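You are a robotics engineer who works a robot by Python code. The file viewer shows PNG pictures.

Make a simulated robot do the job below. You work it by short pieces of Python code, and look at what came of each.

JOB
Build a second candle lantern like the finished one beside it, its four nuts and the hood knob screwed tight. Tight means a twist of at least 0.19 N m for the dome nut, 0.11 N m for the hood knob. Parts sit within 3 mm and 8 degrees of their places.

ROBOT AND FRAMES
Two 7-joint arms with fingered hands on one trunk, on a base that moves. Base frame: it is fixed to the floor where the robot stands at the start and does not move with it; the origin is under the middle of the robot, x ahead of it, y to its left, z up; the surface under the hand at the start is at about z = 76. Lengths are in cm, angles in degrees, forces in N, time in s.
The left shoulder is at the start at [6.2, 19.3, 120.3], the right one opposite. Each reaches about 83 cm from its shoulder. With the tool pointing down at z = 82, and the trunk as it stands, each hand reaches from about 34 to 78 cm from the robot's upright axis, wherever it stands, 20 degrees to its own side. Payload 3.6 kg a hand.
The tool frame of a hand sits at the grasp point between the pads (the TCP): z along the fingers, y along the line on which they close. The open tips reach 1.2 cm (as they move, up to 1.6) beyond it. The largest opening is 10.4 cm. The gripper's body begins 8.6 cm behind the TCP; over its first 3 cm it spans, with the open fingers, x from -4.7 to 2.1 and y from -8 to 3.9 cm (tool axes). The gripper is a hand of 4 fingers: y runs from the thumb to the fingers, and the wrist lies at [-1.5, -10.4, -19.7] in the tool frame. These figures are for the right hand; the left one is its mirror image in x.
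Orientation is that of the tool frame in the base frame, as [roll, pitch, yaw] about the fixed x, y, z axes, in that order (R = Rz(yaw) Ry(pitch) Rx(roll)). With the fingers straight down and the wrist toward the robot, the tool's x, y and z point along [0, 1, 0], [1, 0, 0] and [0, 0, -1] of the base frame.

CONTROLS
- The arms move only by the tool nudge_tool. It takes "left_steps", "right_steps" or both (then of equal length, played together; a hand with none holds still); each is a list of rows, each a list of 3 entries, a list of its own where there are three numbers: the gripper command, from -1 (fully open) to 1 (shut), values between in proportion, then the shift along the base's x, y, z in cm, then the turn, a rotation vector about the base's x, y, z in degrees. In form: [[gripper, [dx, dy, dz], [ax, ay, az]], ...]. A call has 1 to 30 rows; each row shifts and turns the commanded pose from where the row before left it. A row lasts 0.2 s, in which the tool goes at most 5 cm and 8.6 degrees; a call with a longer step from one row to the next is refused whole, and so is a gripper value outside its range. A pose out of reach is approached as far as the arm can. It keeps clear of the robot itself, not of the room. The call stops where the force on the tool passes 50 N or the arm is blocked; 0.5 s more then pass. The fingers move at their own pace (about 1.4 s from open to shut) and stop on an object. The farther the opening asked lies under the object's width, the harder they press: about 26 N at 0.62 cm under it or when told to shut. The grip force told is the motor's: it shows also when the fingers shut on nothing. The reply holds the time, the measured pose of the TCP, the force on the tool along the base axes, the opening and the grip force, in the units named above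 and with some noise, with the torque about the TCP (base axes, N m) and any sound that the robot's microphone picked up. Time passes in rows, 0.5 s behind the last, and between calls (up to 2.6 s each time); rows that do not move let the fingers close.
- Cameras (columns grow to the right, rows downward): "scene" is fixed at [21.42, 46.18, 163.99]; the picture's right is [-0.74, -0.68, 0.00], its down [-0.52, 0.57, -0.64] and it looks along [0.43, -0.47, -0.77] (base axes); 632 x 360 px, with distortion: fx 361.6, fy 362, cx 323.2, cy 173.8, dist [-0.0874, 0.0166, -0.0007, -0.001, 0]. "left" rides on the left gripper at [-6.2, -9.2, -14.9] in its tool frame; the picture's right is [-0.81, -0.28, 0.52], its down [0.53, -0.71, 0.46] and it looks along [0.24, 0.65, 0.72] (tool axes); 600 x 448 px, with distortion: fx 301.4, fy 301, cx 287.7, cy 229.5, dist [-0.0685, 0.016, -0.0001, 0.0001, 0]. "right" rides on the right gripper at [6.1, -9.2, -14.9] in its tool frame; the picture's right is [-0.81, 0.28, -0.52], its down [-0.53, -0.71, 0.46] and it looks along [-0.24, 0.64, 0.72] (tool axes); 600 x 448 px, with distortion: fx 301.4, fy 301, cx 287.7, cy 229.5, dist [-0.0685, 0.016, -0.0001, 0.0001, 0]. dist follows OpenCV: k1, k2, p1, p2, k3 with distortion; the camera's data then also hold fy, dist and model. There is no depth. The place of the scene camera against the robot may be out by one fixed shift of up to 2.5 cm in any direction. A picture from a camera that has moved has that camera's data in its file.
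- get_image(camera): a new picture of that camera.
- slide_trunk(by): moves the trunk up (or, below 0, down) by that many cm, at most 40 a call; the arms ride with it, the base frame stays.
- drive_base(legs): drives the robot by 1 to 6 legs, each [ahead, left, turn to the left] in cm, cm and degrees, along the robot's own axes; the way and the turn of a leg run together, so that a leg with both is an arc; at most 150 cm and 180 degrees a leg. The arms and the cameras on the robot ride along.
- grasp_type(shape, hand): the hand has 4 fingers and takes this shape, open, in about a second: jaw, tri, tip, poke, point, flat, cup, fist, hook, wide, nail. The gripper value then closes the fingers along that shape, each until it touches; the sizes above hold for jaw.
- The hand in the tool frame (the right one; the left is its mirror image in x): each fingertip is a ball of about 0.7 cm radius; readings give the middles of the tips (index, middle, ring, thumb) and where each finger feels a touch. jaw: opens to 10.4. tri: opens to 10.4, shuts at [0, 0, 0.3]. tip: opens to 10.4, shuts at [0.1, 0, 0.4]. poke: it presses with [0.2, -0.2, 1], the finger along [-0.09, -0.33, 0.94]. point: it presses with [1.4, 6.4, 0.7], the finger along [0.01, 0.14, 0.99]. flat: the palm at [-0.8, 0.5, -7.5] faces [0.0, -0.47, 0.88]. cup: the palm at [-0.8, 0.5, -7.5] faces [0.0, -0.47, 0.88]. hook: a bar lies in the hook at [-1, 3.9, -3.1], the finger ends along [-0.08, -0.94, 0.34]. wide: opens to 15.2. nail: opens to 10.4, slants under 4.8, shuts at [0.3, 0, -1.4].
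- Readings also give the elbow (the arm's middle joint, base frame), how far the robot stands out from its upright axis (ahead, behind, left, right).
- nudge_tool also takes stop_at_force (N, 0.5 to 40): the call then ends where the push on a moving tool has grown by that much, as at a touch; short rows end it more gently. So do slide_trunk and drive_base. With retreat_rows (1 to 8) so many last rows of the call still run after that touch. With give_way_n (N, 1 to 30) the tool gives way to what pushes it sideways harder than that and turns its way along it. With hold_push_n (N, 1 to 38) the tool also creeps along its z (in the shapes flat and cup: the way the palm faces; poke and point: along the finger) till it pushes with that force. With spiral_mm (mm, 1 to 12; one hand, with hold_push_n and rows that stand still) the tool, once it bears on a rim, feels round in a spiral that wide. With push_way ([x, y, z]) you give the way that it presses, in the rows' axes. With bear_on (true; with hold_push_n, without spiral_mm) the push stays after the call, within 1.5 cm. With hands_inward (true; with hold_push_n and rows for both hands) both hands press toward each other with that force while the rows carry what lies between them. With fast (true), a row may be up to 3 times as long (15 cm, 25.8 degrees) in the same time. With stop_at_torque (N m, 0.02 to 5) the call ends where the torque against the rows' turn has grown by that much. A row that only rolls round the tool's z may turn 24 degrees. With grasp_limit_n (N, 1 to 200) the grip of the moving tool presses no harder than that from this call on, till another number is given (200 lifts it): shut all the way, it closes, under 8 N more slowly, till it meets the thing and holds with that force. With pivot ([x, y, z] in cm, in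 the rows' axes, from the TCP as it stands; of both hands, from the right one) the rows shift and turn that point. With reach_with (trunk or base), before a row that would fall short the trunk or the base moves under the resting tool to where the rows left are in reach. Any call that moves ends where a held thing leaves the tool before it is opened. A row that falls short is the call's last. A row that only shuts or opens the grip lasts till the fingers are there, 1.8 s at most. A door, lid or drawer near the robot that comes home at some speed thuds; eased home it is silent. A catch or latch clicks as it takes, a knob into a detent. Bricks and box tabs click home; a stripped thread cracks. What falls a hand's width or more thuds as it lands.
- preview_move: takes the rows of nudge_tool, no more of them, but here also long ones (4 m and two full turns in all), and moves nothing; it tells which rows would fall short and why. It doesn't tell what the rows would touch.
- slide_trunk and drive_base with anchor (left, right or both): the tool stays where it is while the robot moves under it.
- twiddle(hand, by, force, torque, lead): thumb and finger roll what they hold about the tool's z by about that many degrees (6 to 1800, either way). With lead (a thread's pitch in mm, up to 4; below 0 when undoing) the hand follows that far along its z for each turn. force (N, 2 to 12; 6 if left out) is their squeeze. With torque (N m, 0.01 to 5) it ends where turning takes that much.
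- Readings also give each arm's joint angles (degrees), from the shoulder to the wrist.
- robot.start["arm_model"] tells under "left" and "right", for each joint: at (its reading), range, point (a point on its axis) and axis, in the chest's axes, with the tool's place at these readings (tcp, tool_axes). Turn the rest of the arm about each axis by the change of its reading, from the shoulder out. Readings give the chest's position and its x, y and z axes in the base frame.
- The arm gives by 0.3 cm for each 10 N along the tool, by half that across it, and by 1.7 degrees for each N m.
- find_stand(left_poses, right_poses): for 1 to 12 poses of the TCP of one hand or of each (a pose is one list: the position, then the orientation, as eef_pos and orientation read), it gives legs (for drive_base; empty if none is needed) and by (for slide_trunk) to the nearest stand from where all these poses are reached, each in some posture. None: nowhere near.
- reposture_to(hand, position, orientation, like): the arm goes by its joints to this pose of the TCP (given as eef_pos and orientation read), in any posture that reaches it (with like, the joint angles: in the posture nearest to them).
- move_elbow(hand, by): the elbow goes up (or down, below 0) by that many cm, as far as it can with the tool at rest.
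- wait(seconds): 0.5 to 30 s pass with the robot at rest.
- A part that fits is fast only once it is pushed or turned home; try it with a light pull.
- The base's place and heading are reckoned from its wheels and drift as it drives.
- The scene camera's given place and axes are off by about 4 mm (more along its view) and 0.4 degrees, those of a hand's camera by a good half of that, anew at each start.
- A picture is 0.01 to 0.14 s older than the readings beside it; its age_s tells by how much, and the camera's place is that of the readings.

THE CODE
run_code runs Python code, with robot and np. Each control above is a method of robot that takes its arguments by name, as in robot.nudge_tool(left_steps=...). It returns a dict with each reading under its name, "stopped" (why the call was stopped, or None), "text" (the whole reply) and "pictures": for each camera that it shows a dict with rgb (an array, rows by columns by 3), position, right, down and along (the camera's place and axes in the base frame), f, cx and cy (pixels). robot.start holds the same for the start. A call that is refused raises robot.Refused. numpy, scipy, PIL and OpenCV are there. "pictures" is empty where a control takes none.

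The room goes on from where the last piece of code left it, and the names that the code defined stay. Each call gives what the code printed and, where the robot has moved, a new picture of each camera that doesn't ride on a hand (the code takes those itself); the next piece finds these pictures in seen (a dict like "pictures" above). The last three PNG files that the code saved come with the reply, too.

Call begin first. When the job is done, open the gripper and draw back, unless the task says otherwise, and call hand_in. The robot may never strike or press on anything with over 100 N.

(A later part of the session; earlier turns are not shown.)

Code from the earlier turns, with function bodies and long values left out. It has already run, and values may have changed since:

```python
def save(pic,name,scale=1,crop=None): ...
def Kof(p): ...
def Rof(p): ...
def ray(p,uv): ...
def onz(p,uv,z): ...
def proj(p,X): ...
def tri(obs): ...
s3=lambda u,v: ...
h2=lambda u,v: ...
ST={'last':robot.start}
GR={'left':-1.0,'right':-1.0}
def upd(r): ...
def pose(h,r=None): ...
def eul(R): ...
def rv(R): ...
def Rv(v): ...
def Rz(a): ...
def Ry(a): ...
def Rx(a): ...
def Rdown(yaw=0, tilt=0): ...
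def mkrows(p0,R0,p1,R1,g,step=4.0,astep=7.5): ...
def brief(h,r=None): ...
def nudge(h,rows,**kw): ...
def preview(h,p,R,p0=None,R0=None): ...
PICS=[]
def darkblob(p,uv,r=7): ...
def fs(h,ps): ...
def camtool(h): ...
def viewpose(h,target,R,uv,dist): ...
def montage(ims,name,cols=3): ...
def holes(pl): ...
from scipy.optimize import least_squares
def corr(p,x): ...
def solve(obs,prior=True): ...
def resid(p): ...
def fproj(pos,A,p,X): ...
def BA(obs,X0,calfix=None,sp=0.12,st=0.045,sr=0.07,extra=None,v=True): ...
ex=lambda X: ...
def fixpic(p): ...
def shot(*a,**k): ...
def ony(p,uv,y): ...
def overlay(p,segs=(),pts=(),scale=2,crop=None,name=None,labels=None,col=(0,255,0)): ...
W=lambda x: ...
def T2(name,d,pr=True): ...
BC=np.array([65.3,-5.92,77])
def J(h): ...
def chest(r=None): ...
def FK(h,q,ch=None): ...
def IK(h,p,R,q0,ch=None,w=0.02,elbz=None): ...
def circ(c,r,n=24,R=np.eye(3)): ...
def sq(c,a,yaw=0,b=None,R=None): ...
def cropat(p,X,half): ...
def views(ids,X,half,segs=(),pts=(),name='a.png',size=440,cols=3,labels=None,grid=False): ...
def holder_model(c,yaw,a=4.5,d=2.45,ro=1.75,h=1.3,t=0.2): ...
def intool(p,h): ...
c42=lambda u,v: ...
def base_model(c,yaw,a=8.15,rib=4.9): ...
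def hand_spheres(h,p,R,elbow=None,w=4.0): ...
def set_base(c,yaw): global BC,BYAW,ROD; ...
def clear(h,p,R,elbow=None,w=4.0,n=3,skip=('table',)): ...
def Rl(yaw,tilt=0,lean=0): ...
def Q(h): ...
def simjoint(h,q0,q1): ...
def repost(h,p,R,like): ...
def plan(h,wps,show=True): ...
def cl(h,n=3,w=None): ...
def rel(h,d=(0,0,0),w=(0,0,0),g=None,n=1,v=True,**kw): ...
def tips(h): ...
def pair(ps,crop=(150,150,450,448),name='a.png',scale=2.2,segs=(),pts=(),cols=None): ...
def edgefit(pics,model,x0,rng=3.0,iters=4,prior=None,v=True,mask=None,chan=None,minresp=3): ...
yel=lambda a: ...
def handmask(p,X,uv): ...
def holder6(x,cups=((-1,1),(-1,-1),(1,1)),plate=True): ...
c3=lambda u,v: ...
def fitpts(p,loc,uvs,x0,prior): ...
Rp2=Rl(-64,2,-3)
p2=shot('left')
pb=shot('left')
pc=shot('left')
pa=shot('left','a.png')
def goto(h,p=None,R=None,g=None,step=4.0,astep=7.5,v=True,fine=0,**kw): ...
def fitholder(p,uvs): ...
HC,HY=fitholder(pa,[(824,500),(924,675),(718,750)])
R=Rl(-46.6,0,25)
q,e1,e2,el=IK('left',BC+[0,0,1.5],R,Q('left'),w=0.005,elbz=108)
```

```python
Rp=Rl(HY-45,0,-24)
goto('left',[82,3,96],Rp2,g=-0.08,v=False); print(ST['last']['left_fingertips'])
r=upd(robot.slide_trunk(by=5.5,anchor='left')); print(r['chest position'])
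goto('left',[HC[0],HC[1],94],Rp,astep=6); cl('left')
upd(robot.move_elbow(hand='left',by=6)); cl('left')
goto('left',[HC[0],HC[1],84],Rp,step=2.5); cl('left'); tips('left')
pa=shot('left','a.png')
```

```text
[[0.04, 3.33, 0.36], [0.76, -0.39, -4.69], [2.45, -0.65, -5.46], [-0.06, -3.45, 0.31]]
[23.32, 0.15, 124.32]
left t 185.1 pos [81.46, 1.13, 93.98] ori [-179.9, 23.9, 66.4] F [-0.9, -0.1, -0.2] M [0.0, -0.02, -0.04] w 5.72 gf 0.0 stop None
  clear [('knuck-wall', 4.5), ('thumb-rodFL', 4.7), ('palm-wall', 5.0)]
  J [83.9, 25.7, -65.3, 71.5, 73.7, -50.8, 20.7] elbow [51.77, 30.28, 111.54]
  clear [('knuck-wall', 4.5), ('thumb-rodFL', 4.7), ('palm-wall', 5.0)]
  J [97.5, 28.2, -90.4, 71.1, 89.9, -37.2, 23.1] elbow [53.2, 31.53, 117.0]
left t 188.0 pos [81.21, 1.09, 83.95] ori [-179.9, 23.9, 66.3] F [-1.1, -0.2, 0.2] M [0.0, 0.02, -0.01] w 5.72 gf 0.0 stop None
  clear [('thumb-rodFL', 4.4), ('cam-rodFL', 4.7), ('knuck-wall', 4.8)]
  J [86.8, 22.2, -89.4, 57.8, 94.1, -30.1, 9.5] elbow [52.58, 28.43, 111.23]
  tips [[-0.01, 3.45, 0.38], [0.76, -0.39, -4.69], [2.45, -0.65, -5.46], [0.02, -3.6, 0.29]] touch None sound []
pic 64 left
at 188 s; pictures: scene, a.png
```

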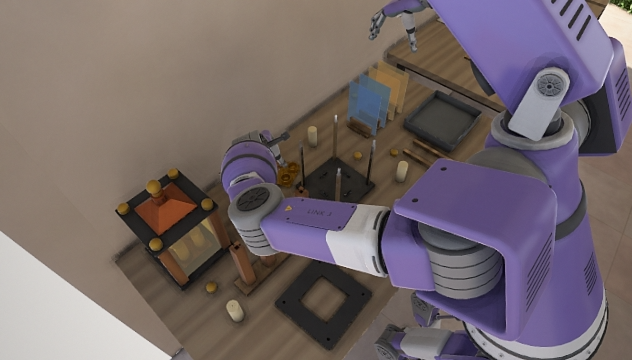

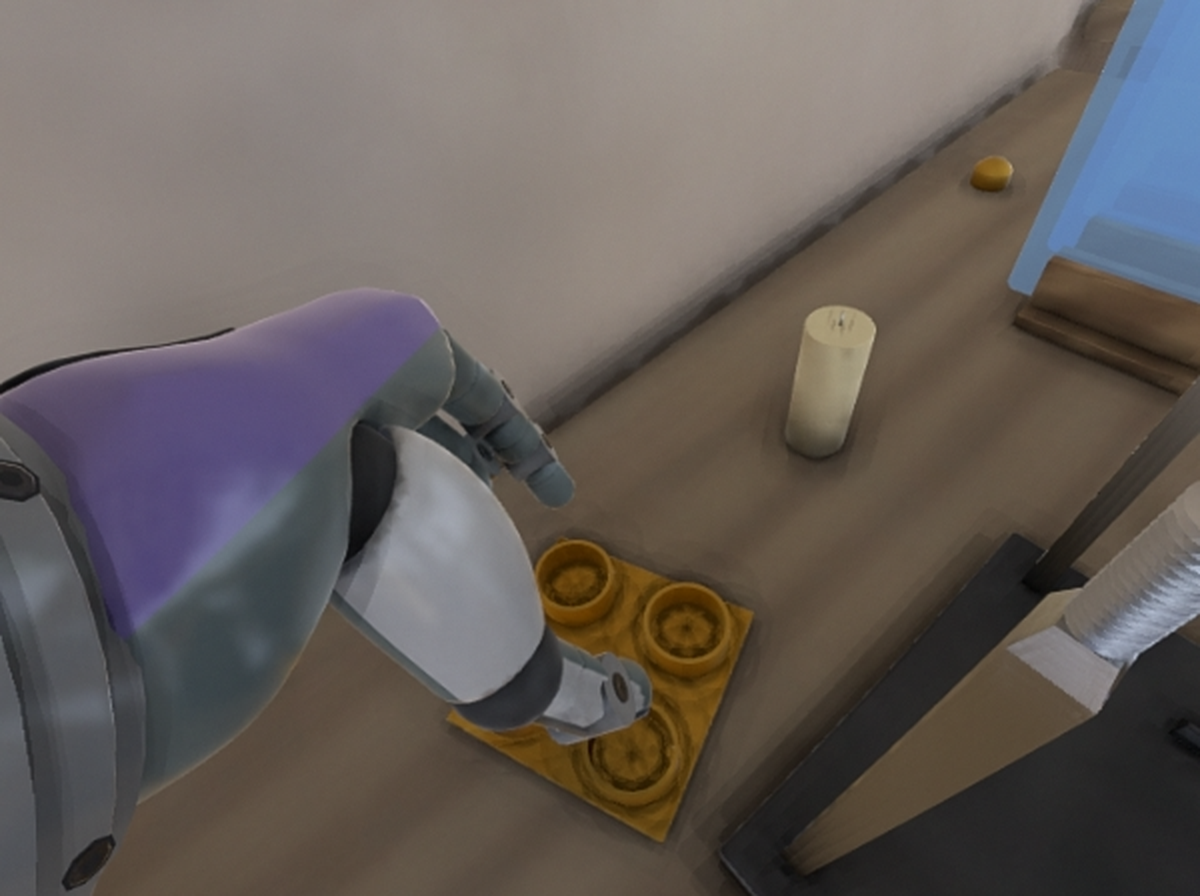

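```python
xdir=Rz(HY-45)@[0,1,0]
tgt=HC+[0,0,1.12]-xdir*0.15-Rp@[0,0,0.33]; print(tgt)
goto('left',tgt+[0,0,2.2],Rp,g=0.0,step=2,fine=1); cl('left'); tips('left')
r=goto('left',tgt,Rp,step=0.3,stop_at_force=3); cl('left'); tips('left')
p1=shot('left'); pair([p1],scale=3)
```

```text
[81.26  1.21 77.37]
left t 190.9 pos [81.32, 1.07, 79.63] ori [-179.9, 24.0, 66.3] F [-0.6, -0.7, 0.2] M [0.0, 0.05, 0.01] w 5.1 gf 0.2 stop None
  clear [('fore-posts', 1.7), ('cam-rodFL', 2.0), ('strut-rodFL', 4.3)]
  J [81.0, 17.1, -84.5, 47.0, 98.4, -29.6, -2.8] elbow [51.8, 25.69, 108.86]
  tips [[-0.03, 3.29, 0.39], [0.76, -0.39, -4.69], [2.45, -0.65, -5.46], [0.12, -3.39, 0.3]] touch None sound []
left t 193.4 pos [81.3, 1.36, 77.46] ori [180.0, 23.9, 66.1] F [0.3, 0.4, 0.5] M [0.0, -0.05, -0.06] w 5.21 gf 0.0 stop stopped in row 8 (left hand): the force on the tool changed by as much as was asked; the commanded pose now lies on the row's line, as far along as the tool got
  clear [('fore-posts', 0.0), ('cam-rodFL', 2.2), ('knuck-table', 3.7)]
  J [78.2, 14.4, -81.1, 41.0, 100.7, -29.9, -10.0] elbow [51.33, 24.41, 107.45]
  tips [[-0.03, 3.29, 0.39], [0.76, -0.39, -4.69], [2.45, -0.65, -5.46], [0.12, -3.39, 0.3]] touch [[0.64, 3.47, 1.1], None, None, None] sound []
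pic 65 left
at 194 s; pictures: scene, a.png
```

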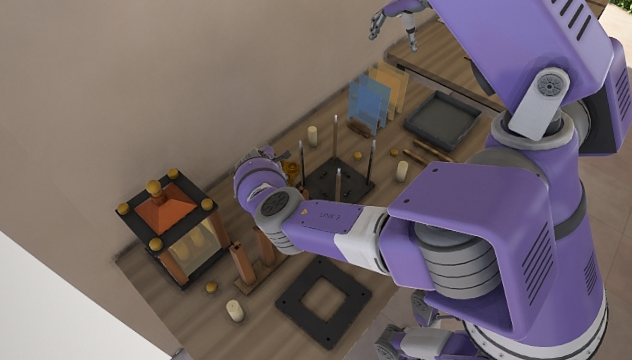

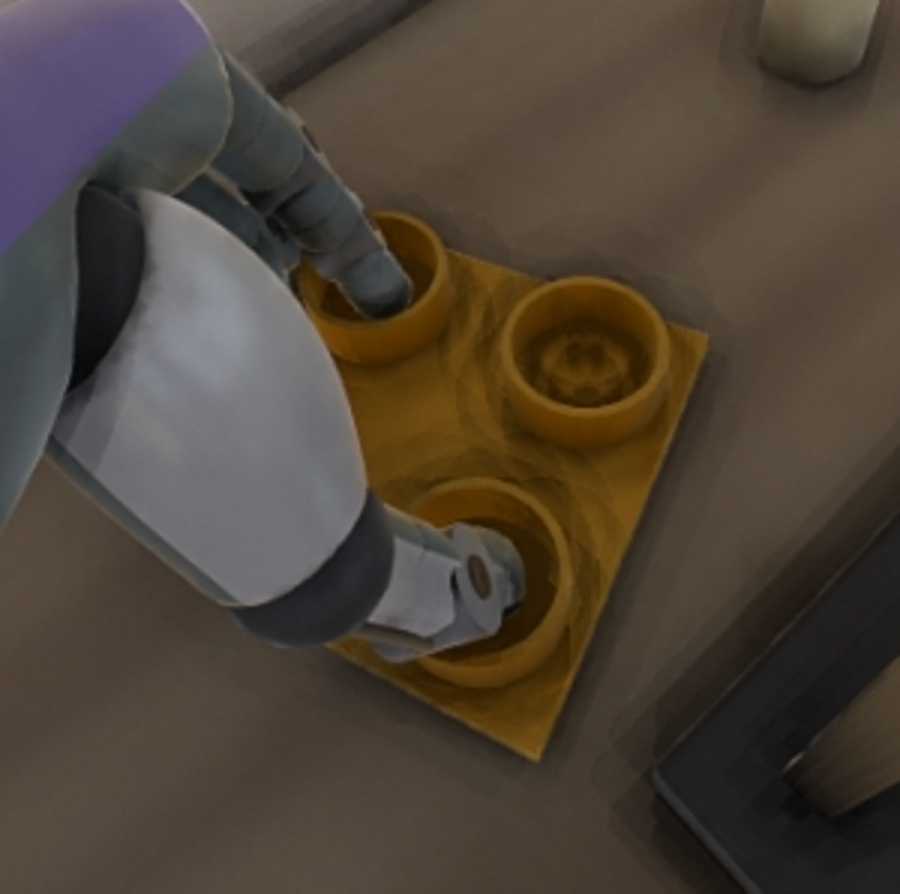

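```python
rel('left',[0,0,0.2],v=False)
upd(robot.move_elbow(hand='left',by=2.5)); cl('left')
rel('left',g=1,grasp_limit_n=7); tips('left')
rel('left',g=1,n=4,grasp_limit_n=18); tips('left')
p1=shot('left')
rel('left',[0,0,2.0],n=5); tips('left')
p2=shot('left'); upd(robot.wait(seconds=2)); brief('left'); p3=shot('left')
pair([p1,p2,p3],scale=1.6)
```

```text
clear [('fore-posts', 0.9), ('cam-rodFL', 2.2), ('knuck-table', 3.9)]
  J [84.1, 14.7, -98.2, 41.6, 119.7, -24.2, -13.9] elbow [52.61, 24.51, 109.42]
left t 196.9 pos [81.29, 1.32, 77.65] ori [-179.9, 23.8, 66.3] F [0.4, 0.7, 0.5] M [0.01, -0.03, 0.01] w 3.42 gf 6.9 stop None
  tips [[-0.02, 2.44, 0.44], [0.92, -0.43, -5.09], [2.49, -0.67, -5.89], [-0.01, -2.6, 0.24]] touch [[-0.02, 2.05, 0.34], None, None, [0.06, -2.08, 0.29]] sound []
left t 197.9 pos [81.26, 1.3, 77.63] ori [-180.0, 23.9, 66.2] F [0.8, -0.6, -0.4] M [-0.06, -0.02, 0.0] w 3.21 gf 18.2 stop None
  tips [[0.1, 2.29, 0.38], [0.84, -0.28, -5.87], [2.51, -0.56, -6.57], [0.02, -2.47, 0.35]] touch [[0.1, 2.03, 0.34], None, None, [0.02, -2.01, 0.3]] sound []
pic 66 left
left t 199.9 pos [81.39, 1.33, 79.77] ori [179.9, 24.0, 66.3] F [-1.1, 0.4, -2.7] M [-0.01, 0.02, 0.03] w 3.17 gf 18.5 stop None
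  tips [[0.1, 2.29, 0.38], [0.84, -0.28, -5.87], [2.51, -0.56, -6.57], [0.02, -2.47, 0.35]] touch [[0.06, 2.06, 0.43], None, None, [-0.02, -2.03, 0.28]] sound []
pic 67 left
left t 202.4 pos [81.37, 1.31, 79.76] ori [180.0, 24.0, 66.4] F [0.7, 0.6, -3.5] M [-0.03, 0.02, -0.01] w 3.17 gf 17.9 stop None
pic 68 left
at 203 s; pictures: scene, a.png
```

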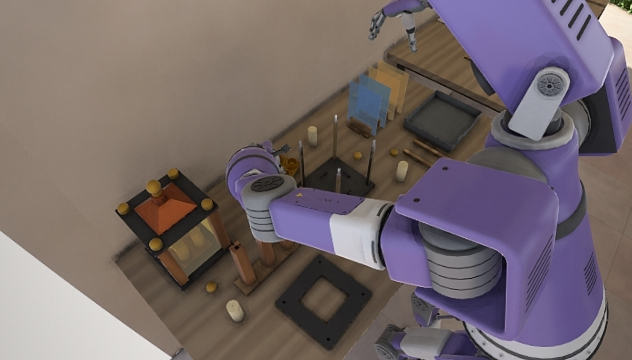

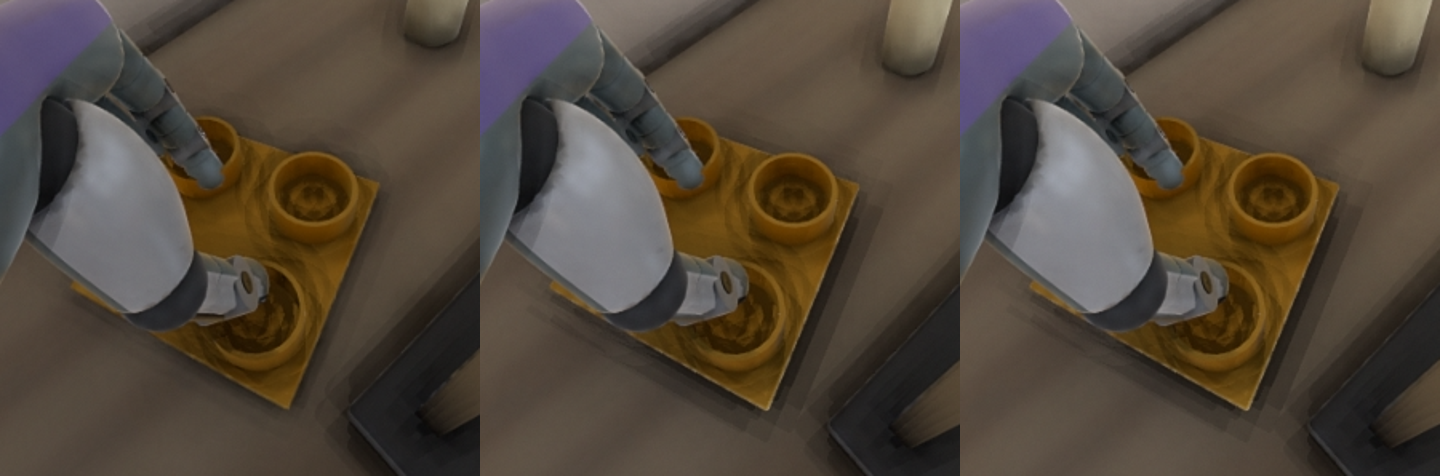

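```python
def ikc(h,p,R,elbz=None,q0=None,w=None,n=3):
    q0=Q(h) if q0 is None else q0
    q,e1,e2,el=IK(h,np.array(p,float),R,q0,w=0.005,elbz=elbz)
    print(np.round(q),'err',round(e1,2),round(e2,1),'el',el,clear(h,np.array(p,float),R,el,n=n,w=w or 4)); return q
for yaw,lean in [(-24,-24),(-40,-12),(-55,0),(-65,10),(-75,18),(-80,25)]:
    print(yaw,lean,end=' ');ikc('left',[81.3,1.3,77.6],Rl(yaw,0,lean),elbz=112)
for z in (103,95,88,82,78.6):
    print(z,end=' '); ikc('left',[BC[0],BC[1],z],Rl(-46.6,0,26),elbz=z+33)
```

```text
-24 -24 [  91.   12. -119.   41.  153.  -19.  -30.] err 0.0 0.0 el [ 53.88  23.49 111.74] [('fore-posts', 1.8), ('cam-rodFL', 2.2), ('knuck-table', 3.8)]
-40 -12 [  91.    9. -115.   37.  139.  -26.  -37.] err 0.0 0.0 el [ 54.13  21.66 111.84] [('cam-rodFL', 2.4), ('fore-posts', 3.2), ('strut-rodFL', 4.0)]
-55 0 [  91.   10. -111.   40.  124.  -27.  -44.] err 0.0 0.0 el [ 54.15  21.84 111.93] [('fore-posts', 3.5), ('cam-rodFL', 3.6), ('strut-rodFL', 4.3)]
-65 10 [  90.   12. -109.   48.  111.  -23.  -46.] err 0.0 0.0 el [ 54.02  23.24 111.98] [('fore-posts', 3.0), ('cam-posts', 3.8), ('cuff-rodFL', 4.1)]
-75 18 [  90.   14. -110.   52.  110.  -20.  -57.] err 0.0 0.0 el [ 53.85  24.3  111.97] [('cam-posts', 2.2), ('fore-posts', 2.4), ('cuff-rodFL', 3.5)]
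-80 25 [  90.   16. -111.   57.  102.  -14.  -57.] err 0.0 0.0 el [ 53.64  25.41 111.98] [('cam-posts', 1.2), ('fore-posts', 1.5), ('palm-rodFL', 2.7)]
103 [ 136.    9. -118.  119.   53.  -63.   70.] err 0.0 0.0 el [ 54.06  21.7  135.96] [('thumb-rodNL', 9.2), ('index-rodFR', 9.4), ('thumb-rodNR', 11.1)]
95 [ 121.    9. -120.  115.   39.  -68.   72.] err 0.0 0.0 el [ 56.25  21.49 127.96] [('thumb-rodNL', 4.7), ('index-rodFR', 4.9), ('knuck-rodFR', 5.9)]
88 [ 109.    9. -121.  109.   28.  -69.   71.] err 0.0 0.0 el [ 56.4   21.47 120.96] [('palm-rodNR', 3.3), ('palm-rodNL', 3.7), ('cuff-rodNL', 4.2)]
82 [  97.    9. -121.  101.   19.  -67.   69.] err 0.0 0.0 el [ 55.24  21.61 114.96] [('cuff-rodNL', 2.2), ('palm-rodNL', 3.2), ('drum-rodNL', 3.3)]
78.6 [  91.    9. -119.   96.   14.  -65.   66.] err 0.0 0.0 el [ 54.01  21.7  111.56] [('fore-rodNL', 1.9), ('drum-rodNL', 2.1), ('cuff-rodNL', 2.2)]
at 203 s; pictures: none, as the robot has not moved
```

```python
goto('left',[81.3,1.3,77.72],Rp,step=0.5,stop_at_force=6)
upd(robot.move_elbow(hand='left',by=2)); cl('left')
ps=[]
for yaw,lean in [(-40,-12),(-55,0),(-68,14)]:
    r=goto('left',[81.3,1.3,77.72],Rl(yaw,0,lean),astep=4,stop_at_force=8); cl('left'); tips('left'); ps.append(shot('left',wait=False))
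    if r['stopped']: break
pair(ps,scale=1.6)
```

```text
left t 204.9 pos [81.31, 1.45, 77.72] ori [180.0, 24.0, 66.4] F [0.5, 0.3, -0.8] M [0.02, 0.01, -0.02] w 3.17 gf 18.0 stop None
  clear [('fore-posts', 1.6), ('cam-rodFL', 2.4), ('knuck-table', 3.9)]
  J [89.0, 13.3, -112.7, 41.2, 142.2, -20.8, -24.2] elbow [53.4, 23.8, 111.1]
left t 207.7 pos [81.17, 1.24, 77.8] ori [179.8, 11.9, 50.3] F [0.5, -0.7, 0.1] M [-0.07, 0.05, 0.0] w 3.18 gf 17.9 stop None
  clear [('cam-rodFL', 2.4), ('fore-posts', 3.2), ('strut-rodFL', 3.9)]
  J [90.4, 9.7, -113.0, 37.5, 134.8, -26.6, -34.4] elbow [54.15, 21.7, 111.76]
  tips [[0.1, 2.29, 0.38], [0.84, -0.28, -5.87], [2.51, -0.56, -6.57], [0.02, -2.47, 0.35]] touch [[0.03, 1.96, 0.35], None, None, [0.13, -2.0, 0.33]] sound []
pic 69 left
left t 209.6 pos [81.38, 1.27, 77.67] ori [180.0, 0.3, 35.3] F [-0.1, 0.3, 0.3] M [-0.04, 0.03, 0.06] w 3.18 gf 18.2 stop None
  clear [('cam-rodFL', 3.5), ('fore-posts', 3.6), ('strut-rodFL', 4.2)]
  J [91.2, 9.0, -112.6, 39.2, 128.0, -27.1, -46.1] elbow [54.33, 21.47, 112.06]
  tips [[0.1, 2.29, 0.38], [0.84, -0.28, -5.87], [2.51, -0.56, -6.57], [0.02, -2.47, 0.35]] touch [[0.1, 2.02, 0.38], None, None, [0.1, -2.07, 0.28]] sound []
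pic 70 left
left t 211.5 pos [81.35, 1.28, 77.7] ori [179.9, -14.2, 21.8] F [-0.1, -0.4, -1.2] M [-0.07, 0.01, 0.03] w 3.17 gf 18.1 stop None
  clear [('cam-posts', 3.1), ('fore-posts', 3.3), ('cuff-rodFL', 3.6)]
  J [94.4, 11.9, -118.9, 51.3, 117.0, -16.6, -48.6] elbow [54.83, 23.42, 113.56]
  tips [[0.1, 2.29, 0.38], [0.84, -0.28, -5.87], [2.51, -0.56, -6.57], [0.2, -2.55, 0.33]] touch [[0.17, 2.02, 0.43], None, None, [0.22, -1.94, 0.37]] sound []
pic 71 left
at 211 s; pictures: scene, a.png
```

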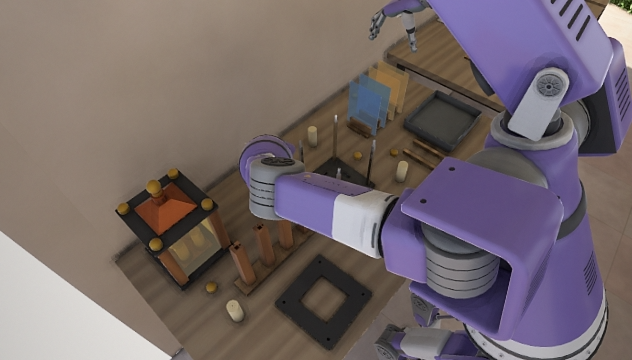

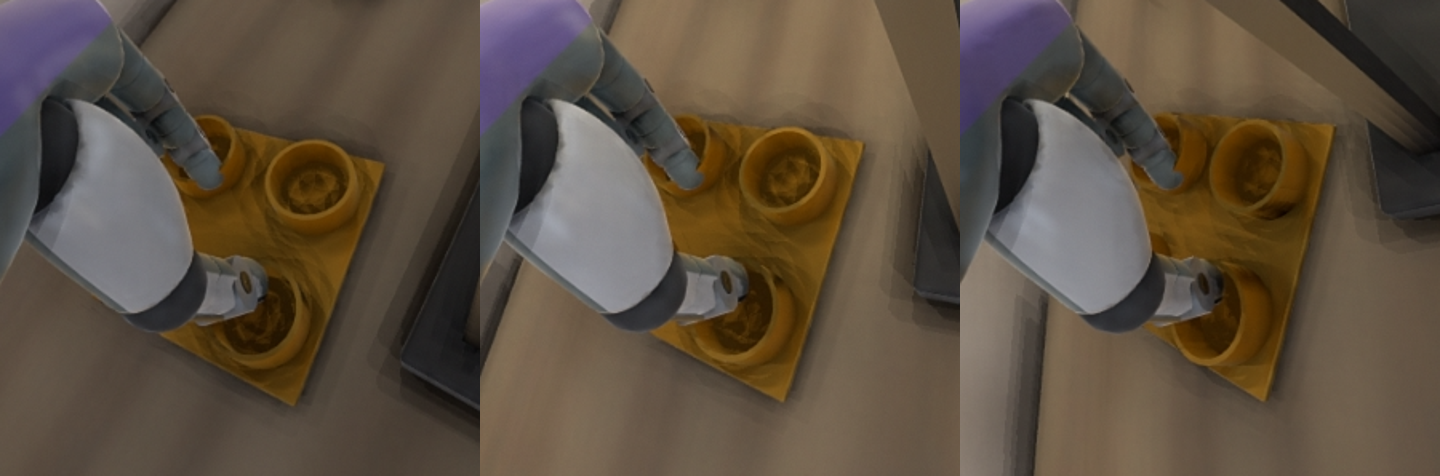

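```python
print(T2('FL',{43:(952,415),44:(801,445),46:(903,433),53:(908,274),58:(1050,211),63:(1043,190)},False),T2('FR',{43:(1018,124),44:(816,171),46:(787,97)},False))
R14=Rl(-68,0,14); Rq=Rl(-46.6,0,24)
print(plan('left',[([81.3,1.3,102],R14),([65.2,-5.8,102],Rq),([65.2,-5.8,79],Rq)],False)['text'][:200])
r=goto('left',[81.3,1.3,82],R14,step=1,v=False); tips('left')
r=goto('left',[81.3,1.3,102],R14,step=3); tips('left')
assert ST['last']['left_gripper_width']>2.8
r=goto('left',[65.2,-5.8,102],Rq,step=2.5,astep=4); tips('left'); cl('left')
pa=shot('left')
overlay(pa,base_model(BC,BYAW),name='a.png')
```

```text
[72.15  1.07 96.4 ] [ 71.73 -12.42  96.28]
every row is in reach
left fingertips at the last pose, as now bent (base frame): [[66.9, -7.3, 78.6], [63.8, -6.7, 84.7], [64.6, -5.7, 85.9], [63.6, -3.8, 78.7]]
  tips [[0.08, 2.4, 0.41], [0.84, -0.28, -5.87], [2.51, -0.56, -6.57], [0.12, -2.47, 0.35]] touch [[0.07, 1.98, 0.35], None, None, [0.05, -2.02, 0.32]] sound []
left t 215.8 pos [81.37, 1.4, 102.15] ori [-179.9, -13.9, 22.2] F [0.1, -0.4, -3.0] M [-0.02, 0.02, 0.03] w 3.14 gf 18.0 stop None
  tips [[0.08, 2.4, 0.41], [0.84, -0.28, -5.87], [2.51, -0.56, -6.57], [0.0, -2.48, 0.31]] touch [[0.13, 2.04, 0.44], None, None, [0.01, -1.98, 0.31]] sound []
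left t 218.3 pos [65.24, -5.87, 101.93] ori [179.6, -24.0, 43.2] F [-0.6, -0.3, -3.7] M [-0.04, -0.03, 0.0] w 3.16 gf 18.1 stop None
  tips [[0.08, 2.4, 0.41], [0.84, -0.28, -5.87], [2.51, -0.56, -6.57], [0.13, -2.44, 0.21]] touch [[0.09, 1.99, 0.37], None, None, [0.04, -2.0, 0.33]] sound []
  clear [('thumb-rodNL', 8.6), ('index-rodFR', 8.8), ('thumb-rodNR', 10.3)]
  J [132.7, 11.3, -117.0, 118.3, 50.2, -63.3, 69.0] elbow [54.43, 22.78, 133.91]
pic 72 left
at 219 s; pictures: scene, a.png
```

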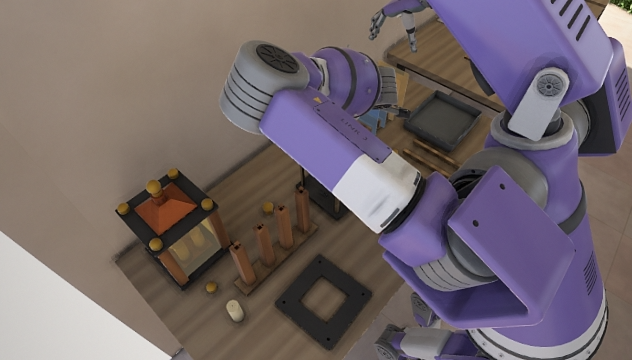

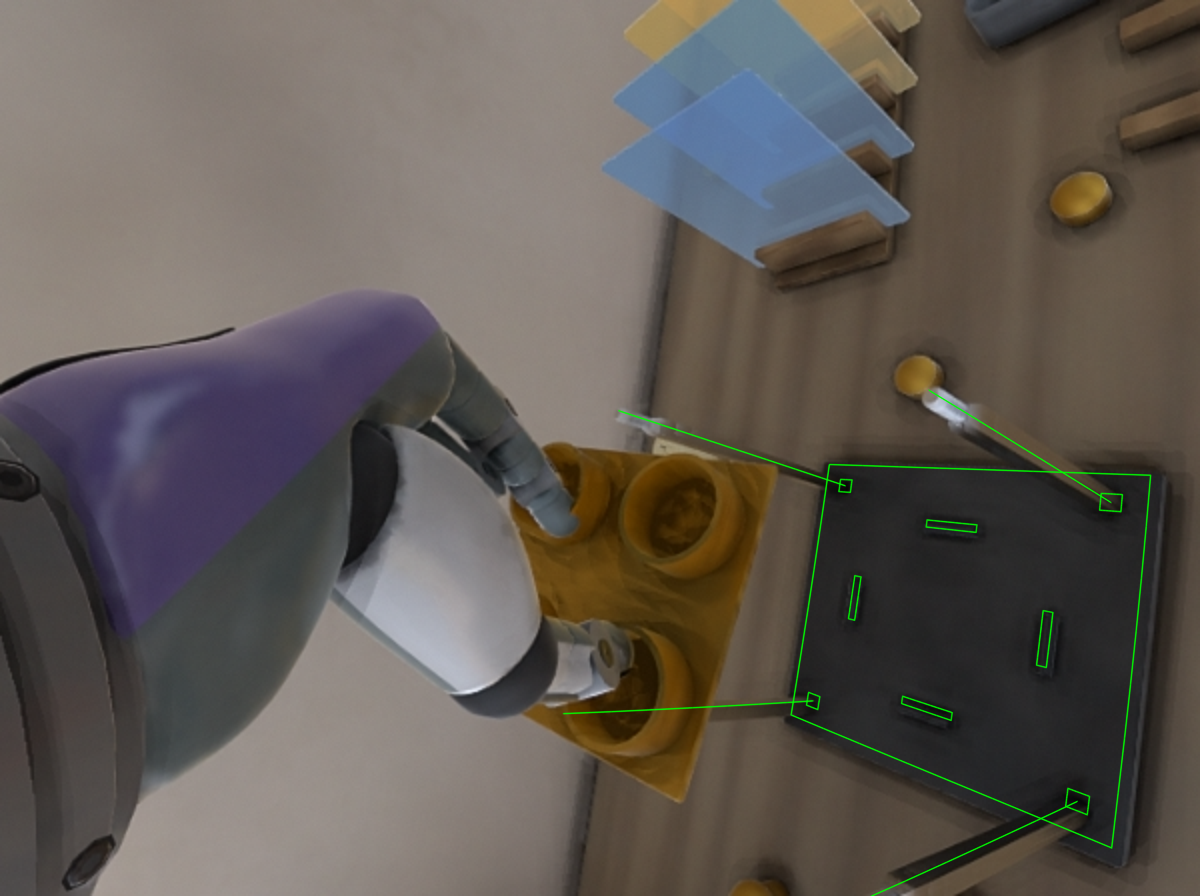

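```python
set_base([65.1,-5.5],-1.6)
Rq=Rl(-46.6,0,26)
for z in (92,85,81.5):
    r=goto('left',[BC[0],BC[1],z],Rq,step=2,stop_at_force=5,v=False); cl('left')
    if r['stopped']: break
pa=shot('left'); tips('left')
tp,tR=pose('left')
overlay(pa,base_model(BC,BYAW),name='a.png')
pair([pa],crop=(230,180,480,448),scale=4,name='b.png',segs=base_model(BC,BYAW))
```

```text
clear [('knuck-rodFR', 4.7), ('palm-rodNR', 4.7), ('index-rodFR', 5.0)]
  J [112.4, 11.5, -117.0, 113.7, 32.2, -70.8, 67.9] elbow [56.31, 22.91, 123.03]
  clear [('cuff-rodNL', 2.7), ('palm-rodNR', 3.3), ('palm-rodNL', 3.3)]
  J [98.5, 11.5, -116.3, 105.7, 21.6, -70.5, 64.3] elbow [54.95, 22.68, 115.89]
  clear [('cuff-rodNL', 2.2), ('drum-rodNL', 3.1), ('palm-rodNL', 3.3)]
  J [92.2, 11.7, -115.7, 101.1, 16.0, -68.7, 63.3] elbow [54.24, 22.92, 112.71]
pic 73 left
  tips [[0.08, 2.4, 0.41], [0.84, -0.28, -5.87], [2.51, -0.56, -6.57], [0.13, -2.44, 0.21]] touch [[0.08, 2.01, 0.51], None, None, [0.06, -1.98, 0.27]] sound []
at 230 s; pictures: scene, a.png, b.png
```

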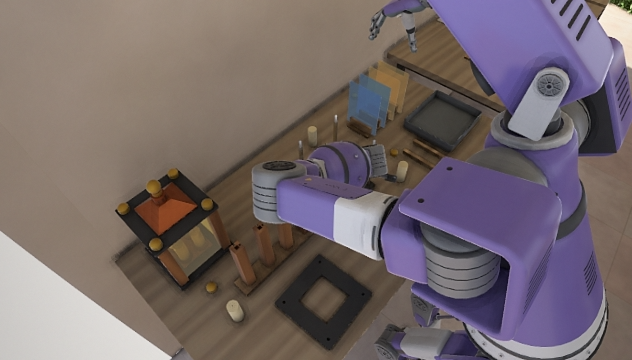

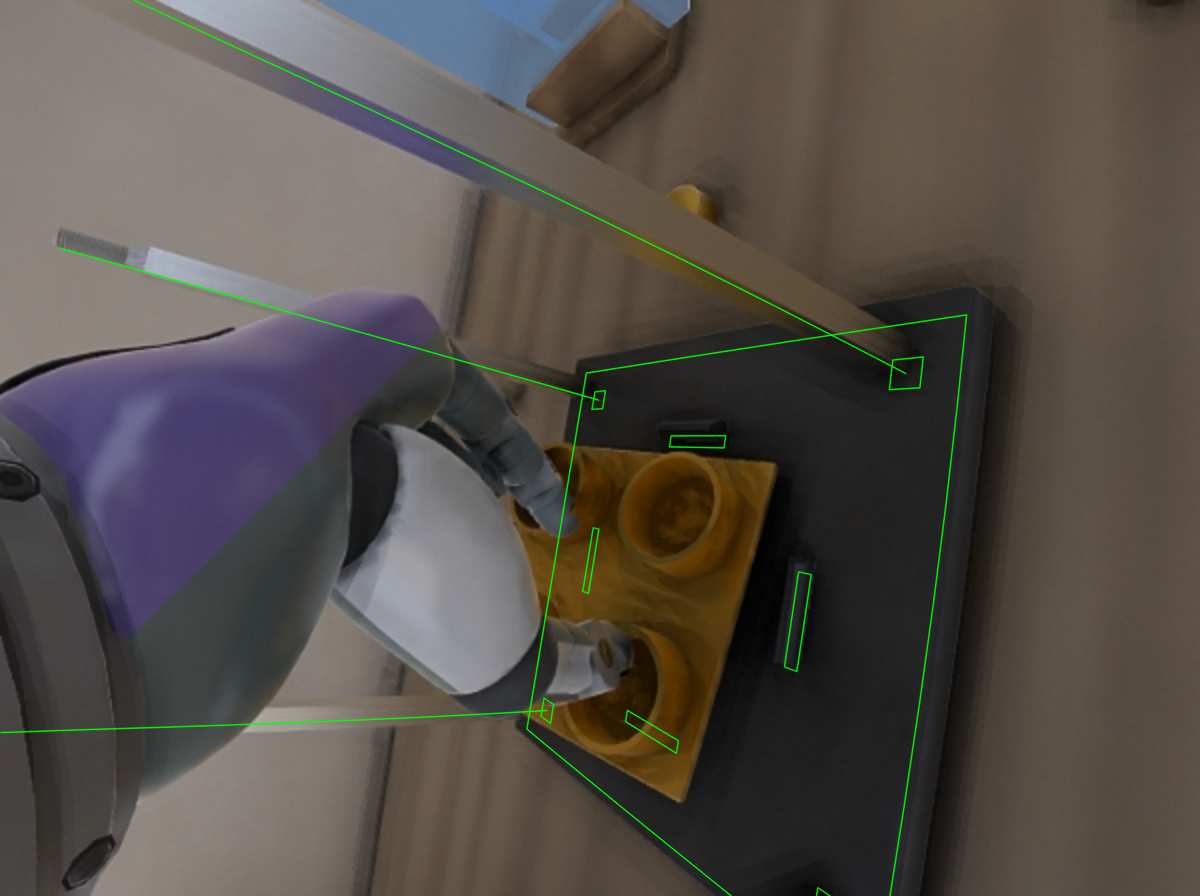

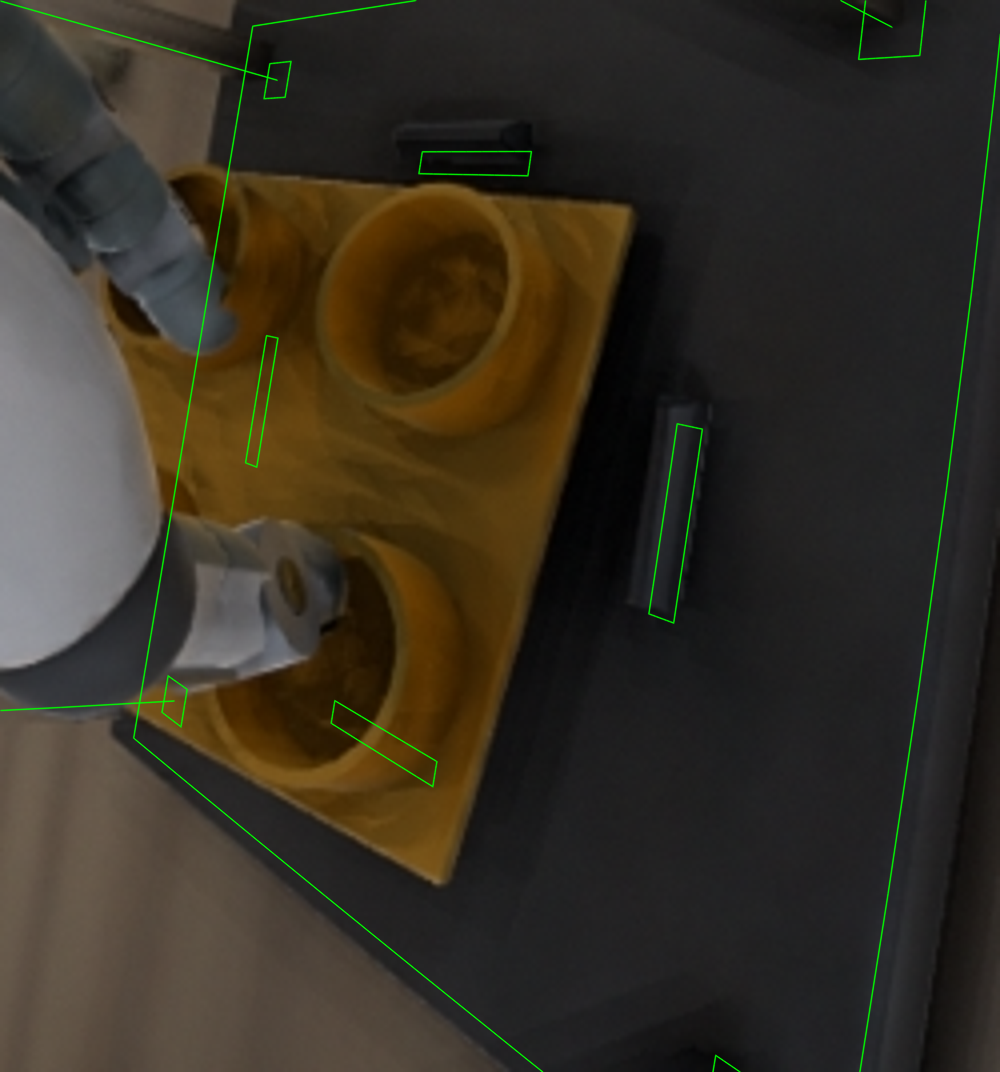

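```python
def rod_edges(p,c,yaw,z0,z1,hw=0.4):
    cs=sq([c[0],c[1],0],hw,yaw)[:4]; d=np.array([c[0],c[1],0])-p['position']; n=np.array([-d[1],d[0],0]); 
    a=np.arctan2((cs-p['position'])[:,:2]@n[:2],(cs-p['position'])[:,:2]@d[:2])
    return [np.array([cs[i]+[0,0,z0],cs[i]+[0,0,z1]]) for i in (a.argmin(),a.argmax())]
def fitbase_pts(p,obs,x0,v=True):
    # obs: list of (local xyz, uv)
    loc=np.array([o[0] for o in obs],float);uv=np.array([o[1] for o in obs])
    f=lambda x:np.r_[(proj(p,loc@Rz(x[3]).T+x[:3])-uv).ravel(),(x[2]-x0[2])/0.3]
    s=least_squares(f,x0)
    if v: print(p['id'],s.x,s.fun)
    return s.x
a=8.3
x72=fitbase_pts(PICS[72],[((6.8,-6.8,19),h2(618,415)),((-6.8,-6.8,19),h2(931,399)),((a,-a,0),h2(826,463)),((-a,-a,0),h2(1156,472)),((-a,a,0),h2(1115,860)),((a,a,0),h2(785,718))],[65.2,-5.8,77,-1.6])
x73=fitbase_pts(PICS[73],[((6.8,-6.8,19),h2(58,238)),((a,-a,0),h2(578,361)),((-a,-a,0),h2(976,288)),((a,a,0),h2(515,724)),((0,-4.9,0.4),h2(692,426)),((-4.9,0,0.4),h2(795,612))],[65.2,-5.8,77,-1.6])
c4=lambda u,v:((u+.5)/4-.5+230,(v+.5)/4-.5+180)
ctr=tp+tR@[0.1,0,0.35]; print('pinch',ctr)
x=fitpts(pa,[[-4.55,-4.55,.25],[-4.55,4.55,.25],[-2.45,-2.45,1.65]],[c4(630,205),c4(443,882),c4(420,298)],np.r_[ctr-[0,0,1.3],-1.6,8,-8],np.array([.3,.3,.3,3,10,10]))
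x=edgefit([pa],lambda x:holder6(x,cups=((-1,-1),))[:1],x,prior=[.3,.3,.3,3,10,10],chan=yel,mask=handmask)
pair([pa],crop=(230,180,480,448),scale=3.5,name='b.png',segs=base_model(x73[:3],x73[3],a=8.3)+holder6(x))
```

```text
72 [65.15 -5.65 77.05 -1.82] [-0.31 -0.75 -0.73 -0.97  0.75  0.53  0.21  2.28 -0.09 -0.52  1.31  0.39  0.18]
73 [65.08 -5.83 77.18 -1.54] [-2.38 -1.94  2.33  0.46 -2.18  1.64  3.59 -0.09  0.8   2.21  0.29 -1.98  0.6 ]
pinch [65.34 -5.32 81.31]
[ 65.41  -5.25  79.92  -1.23  12.79 -13.11] [ 0.9   0.64  0.37 -0.11 -1.31 -0.58]
fit [ 65.27   -5.353  79.838  -0.388  14.133 -12.832] n [50] med res 0.14
at 230 s; pictures: b.png
```

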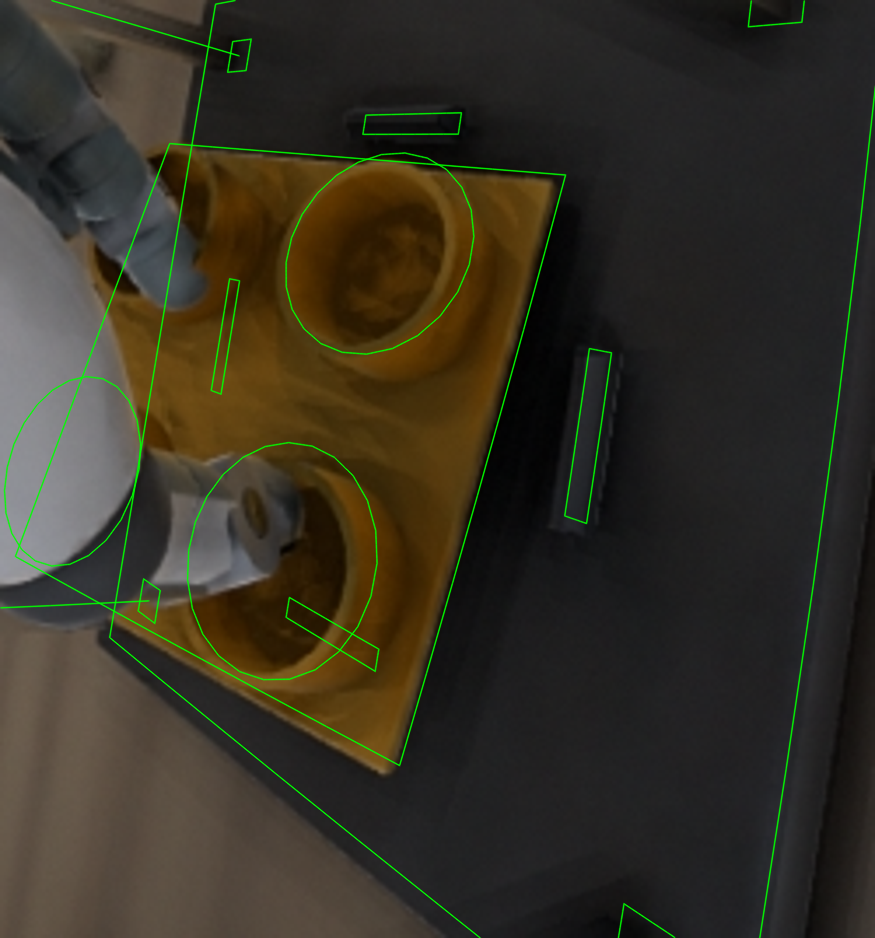

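```python
set_base([65.1,-5.75],-1.6)
tgt=BC+[0,0,0]-Rq@[0.1,0,0.35]; 
goto('left',[tgt[0],tgt[1],81],Rq,fine=2)
r=goto('left',[tgt[0],tgt[1],78.3],Rq,step=0.25,stop_at_force=5); cl('left'); tips('left')
pa=shot('left'); brief('left')
pair([pa],crop=(230,180,480,448),scale=3.5,name='b.png')
```

```text
left t 233.4 pos [64.87, -6.07, 80.97] ori [179.9, -25.9, 43.6] F [-0.1, 0.8, -2.4] M [-0.02, 0.01, -0.01] w 3.16 gf 18.2 stop None
left t 235.5 pos [65.01, -5.86, 79.53] ori [179.9, -25.9, 43.6] F [0.8, 2.0, -0.8] M [-0.01, 0.0, -0.03] w 3.16 gf 17.7 stop stopped in row 8 (left hand): the force on the tool changed by as much as was asked; the commanded pose now lies on the row's line, as far along as the tool got
  ERR 1.23 0.2
  clear [('cuff-rodNL', 2.3), ('fore-rodNL', 2.4), ('drum-rodNL', 2.4)]
  J [89.3, 10.6, -115.9, 97.5, 13.9, -67.3, 63.5] elbow [53.74, 22.46, 111.21]
  tips [[0.05, 2.28, 0.36], [0.84, -0.28, -5.87], [2.51, -0.56, -6.57], [-0.05, -2.54, 0.2]] touch [[0.09, 1.98, 0.46], None, None, [-0.01, -2.01, 0.2]] sound []
pic 74 left
left t 236.0 pos [65.01, -5.88, 79.51] ori [179.9, -26.0, 43.8] F [0.6, 3.3, -2.0] M [-0.01, 0.0, 0.0] w 3.16 gf 18.2 stop None
at 236 s; pictures: scene, b.png
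```

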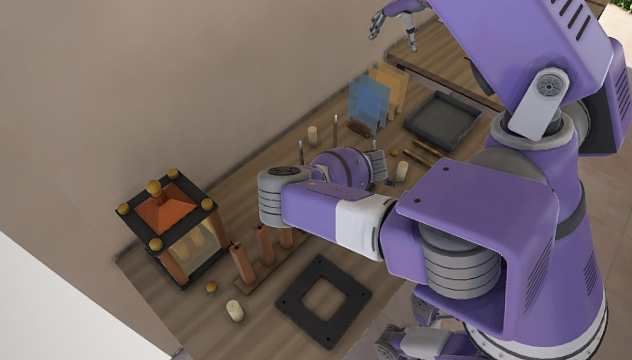

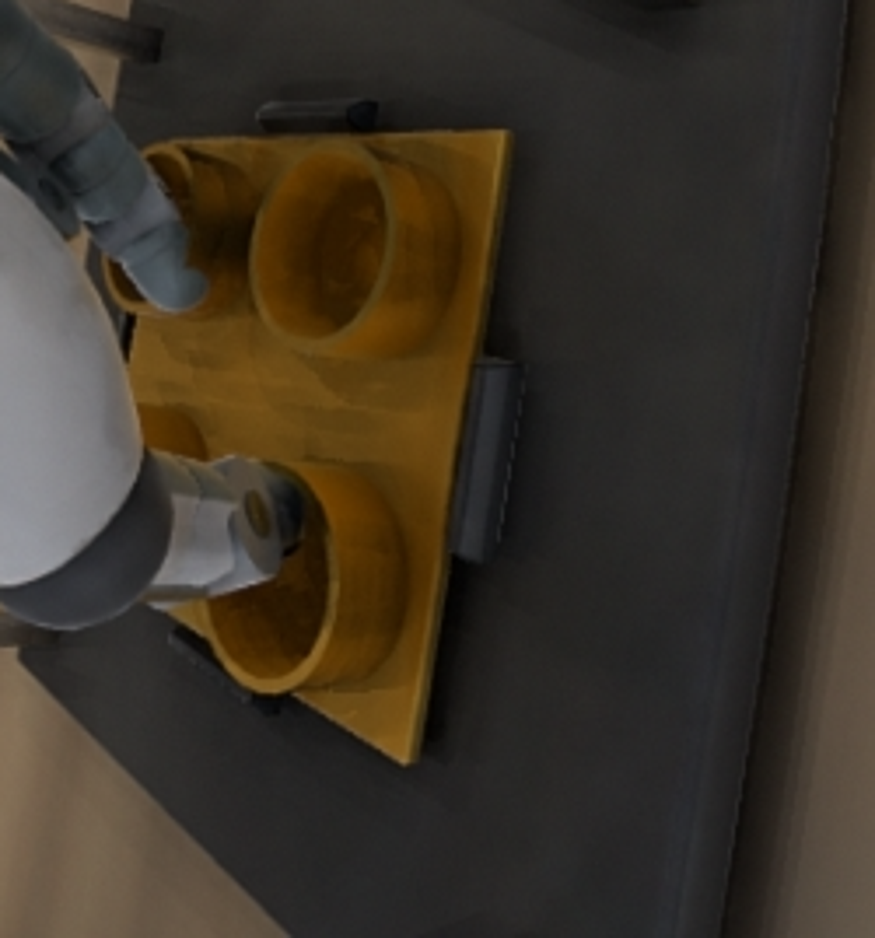

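```python
rel('left',[0.08,0.2,0],n=1)
r=rel('left',[0,0,-1.0],n=6,stop_at_force=5); tips('left')
pa=shot('left'); brief('left'); cl('left')
pair([pa],crop=(230,180,480,448),scale=3.5,name='b.png')
```

```text
left t 236.6 pos [65.01, -5.85, 79.5] ori [180.0, -25.9, 43.7] F [-0.1, 0.9, -2.5] M [-0.02, 0.07, -0.01] w 3.16 gf 18.0 stop None
left t 237.9 pos [65.12, -5.89, 79.35] ori [180.0, -25.9, 43.7] F [0.5, 1.2, -2.2] M [-0.05, 0.05, -0.04] w 3.16 gf 18.7 stop stopped in row 4 (left hand): the force on the tool changed by as much as was asked; the commanded pose now lies on the row's line, as far along as the tool got
  tips [[0.11, 2.43, 0.41], [0.84, -0.28, -5.87], [2.51, -0.56, -6.57], [-0.06, -2.48, 0.26]] touch [[0.1, 1.94, 0.31], None, None, [0.03, -1.97, 0.29]] sound []
pic 75 left
left t 238.4 pos [65.1, -5.91, 79.33] ori [179.8, -26.0, 43.7] F [0.6, 1.1, -1.0] M [-0.03, -0.01, 0.01] w 3.16 gf 18.3 stop None
  clear [('fore-rodNL', 2.2), ('cuff-rodNL', 2.3), ('drum-rodNL', 2.4)]
  J [88.8, 10.7, -115.8, 97.2, 13.3, -67.1, 63.4] elbow [53.43, 22.5, 110.54]
at 238 s; pictures: scene, b.png
```

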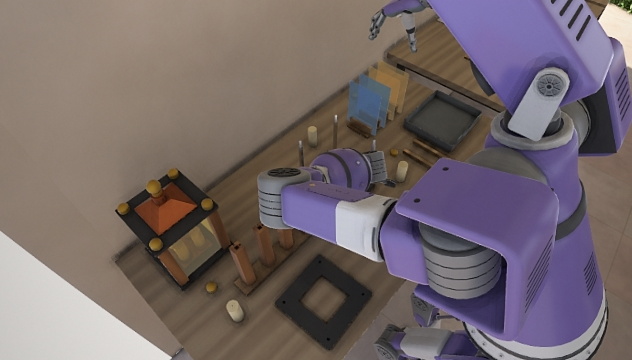

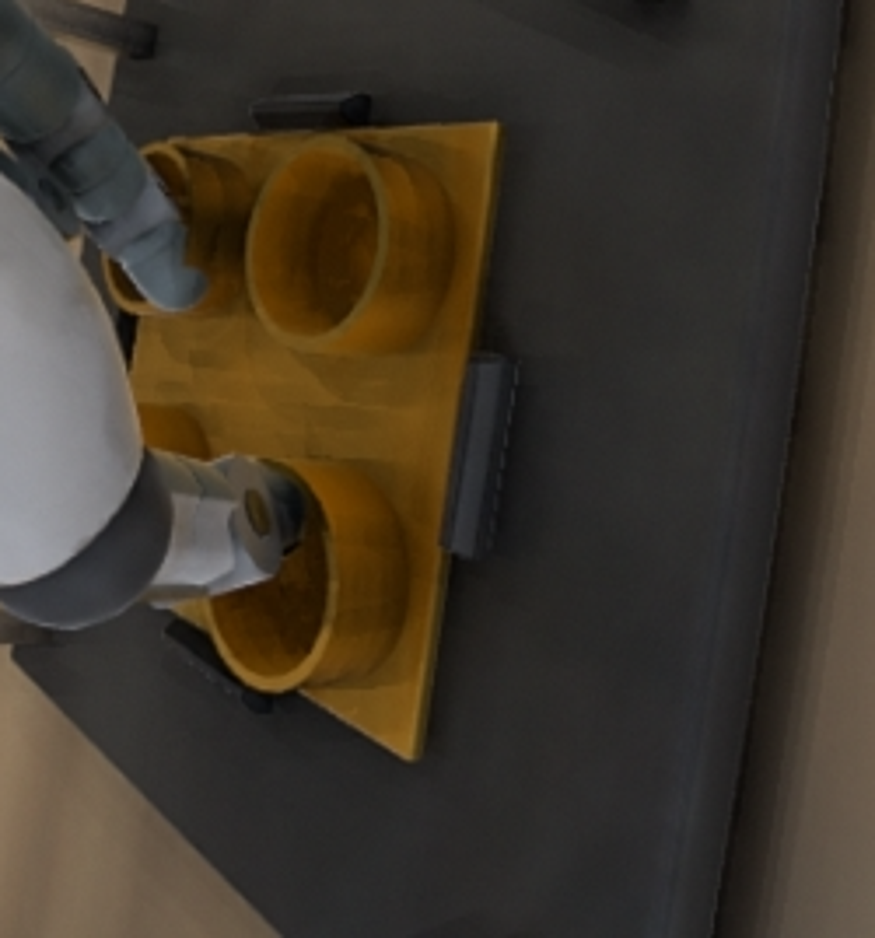

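```python
rel('left',g=0.05); tips('left'); rel('left',n=2,v=False); tips('left')
r=rel('left',[0,0,3],n=6,stop_at_force=4); tips('left')
pa=shot('left')
goto('left',[65,-5.9,90],Rq,step=3,v=False)
goto('left',[64,-4,103],Rq,step=3,v=False)
goto('left',[66,6,102],Rl(-46,-10,10)); cl('left')
pb=shot('left')
pair([pa],crop=(230,180,480,448),scale=3,name='b.png')
overlay(pb,base_model([65.1,-5.75,77.15],-1.6,a=8.5)+holder_model([65.1,-5.75,77.15],-1.6,4.55,2.45,1.7,1.65),name='a.png')
```

```text
left t 239.8 pos [64.93, -5.89, 79.37] ori [179.9, -26.0, 43.7] F [-0.1, -0.5, -0.6] M [0.02, 0.0, -0.03] w 4.95 gf 0.0 stop None
  tips [[0.03, 3.22, 0.48], [0.87, -0.39, -4.79], [2.5, -0.73, -5.58], [0.01, -3.27, 0.28]] touch None sound []
  tips [[0.03, 3.22, 0.48], [0.87, -0.39, -4.79], [2.5, -0.73, -5.58], [0.01, -3.27, 0.28]] touch None sound []
left t 241.9 pos [65.21, -5.9, 82.26] ori [179.8, -26.0, 43.8] F [-0.8, 0.2, 0.9] M [-0.02, -0.03, 0.01] w 4.93 gf 0.2 stop None
  tips [[0.03, 3.22, 0.48], [0.87, -0.39, -4.79], [2.5, -0.73, -5.58], [0.01, -3.27, 0.28]] touch None sound []
pic 76 left
left t 247.6 pos [66.02, 5.89, 101.86] ori [-170.1, -9.8, 44.2] F [1.5, 0.5, -0.5] M [0.0, -0.01, -0.02] w 4.93 gf 0.1 stop None
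  clear [('index-rodFL', 6.7), ('thumb-posts', 8.8), ('knuck-rodFL', 9.7)]
  J [112.7, 39.8, -93.2, 118.3, 66.6, -70.1, 35.1] elbow [51.05, 37.21, 124.2]
pic 77 left
at 248 s; pictures: scene, b.png, a.png
```

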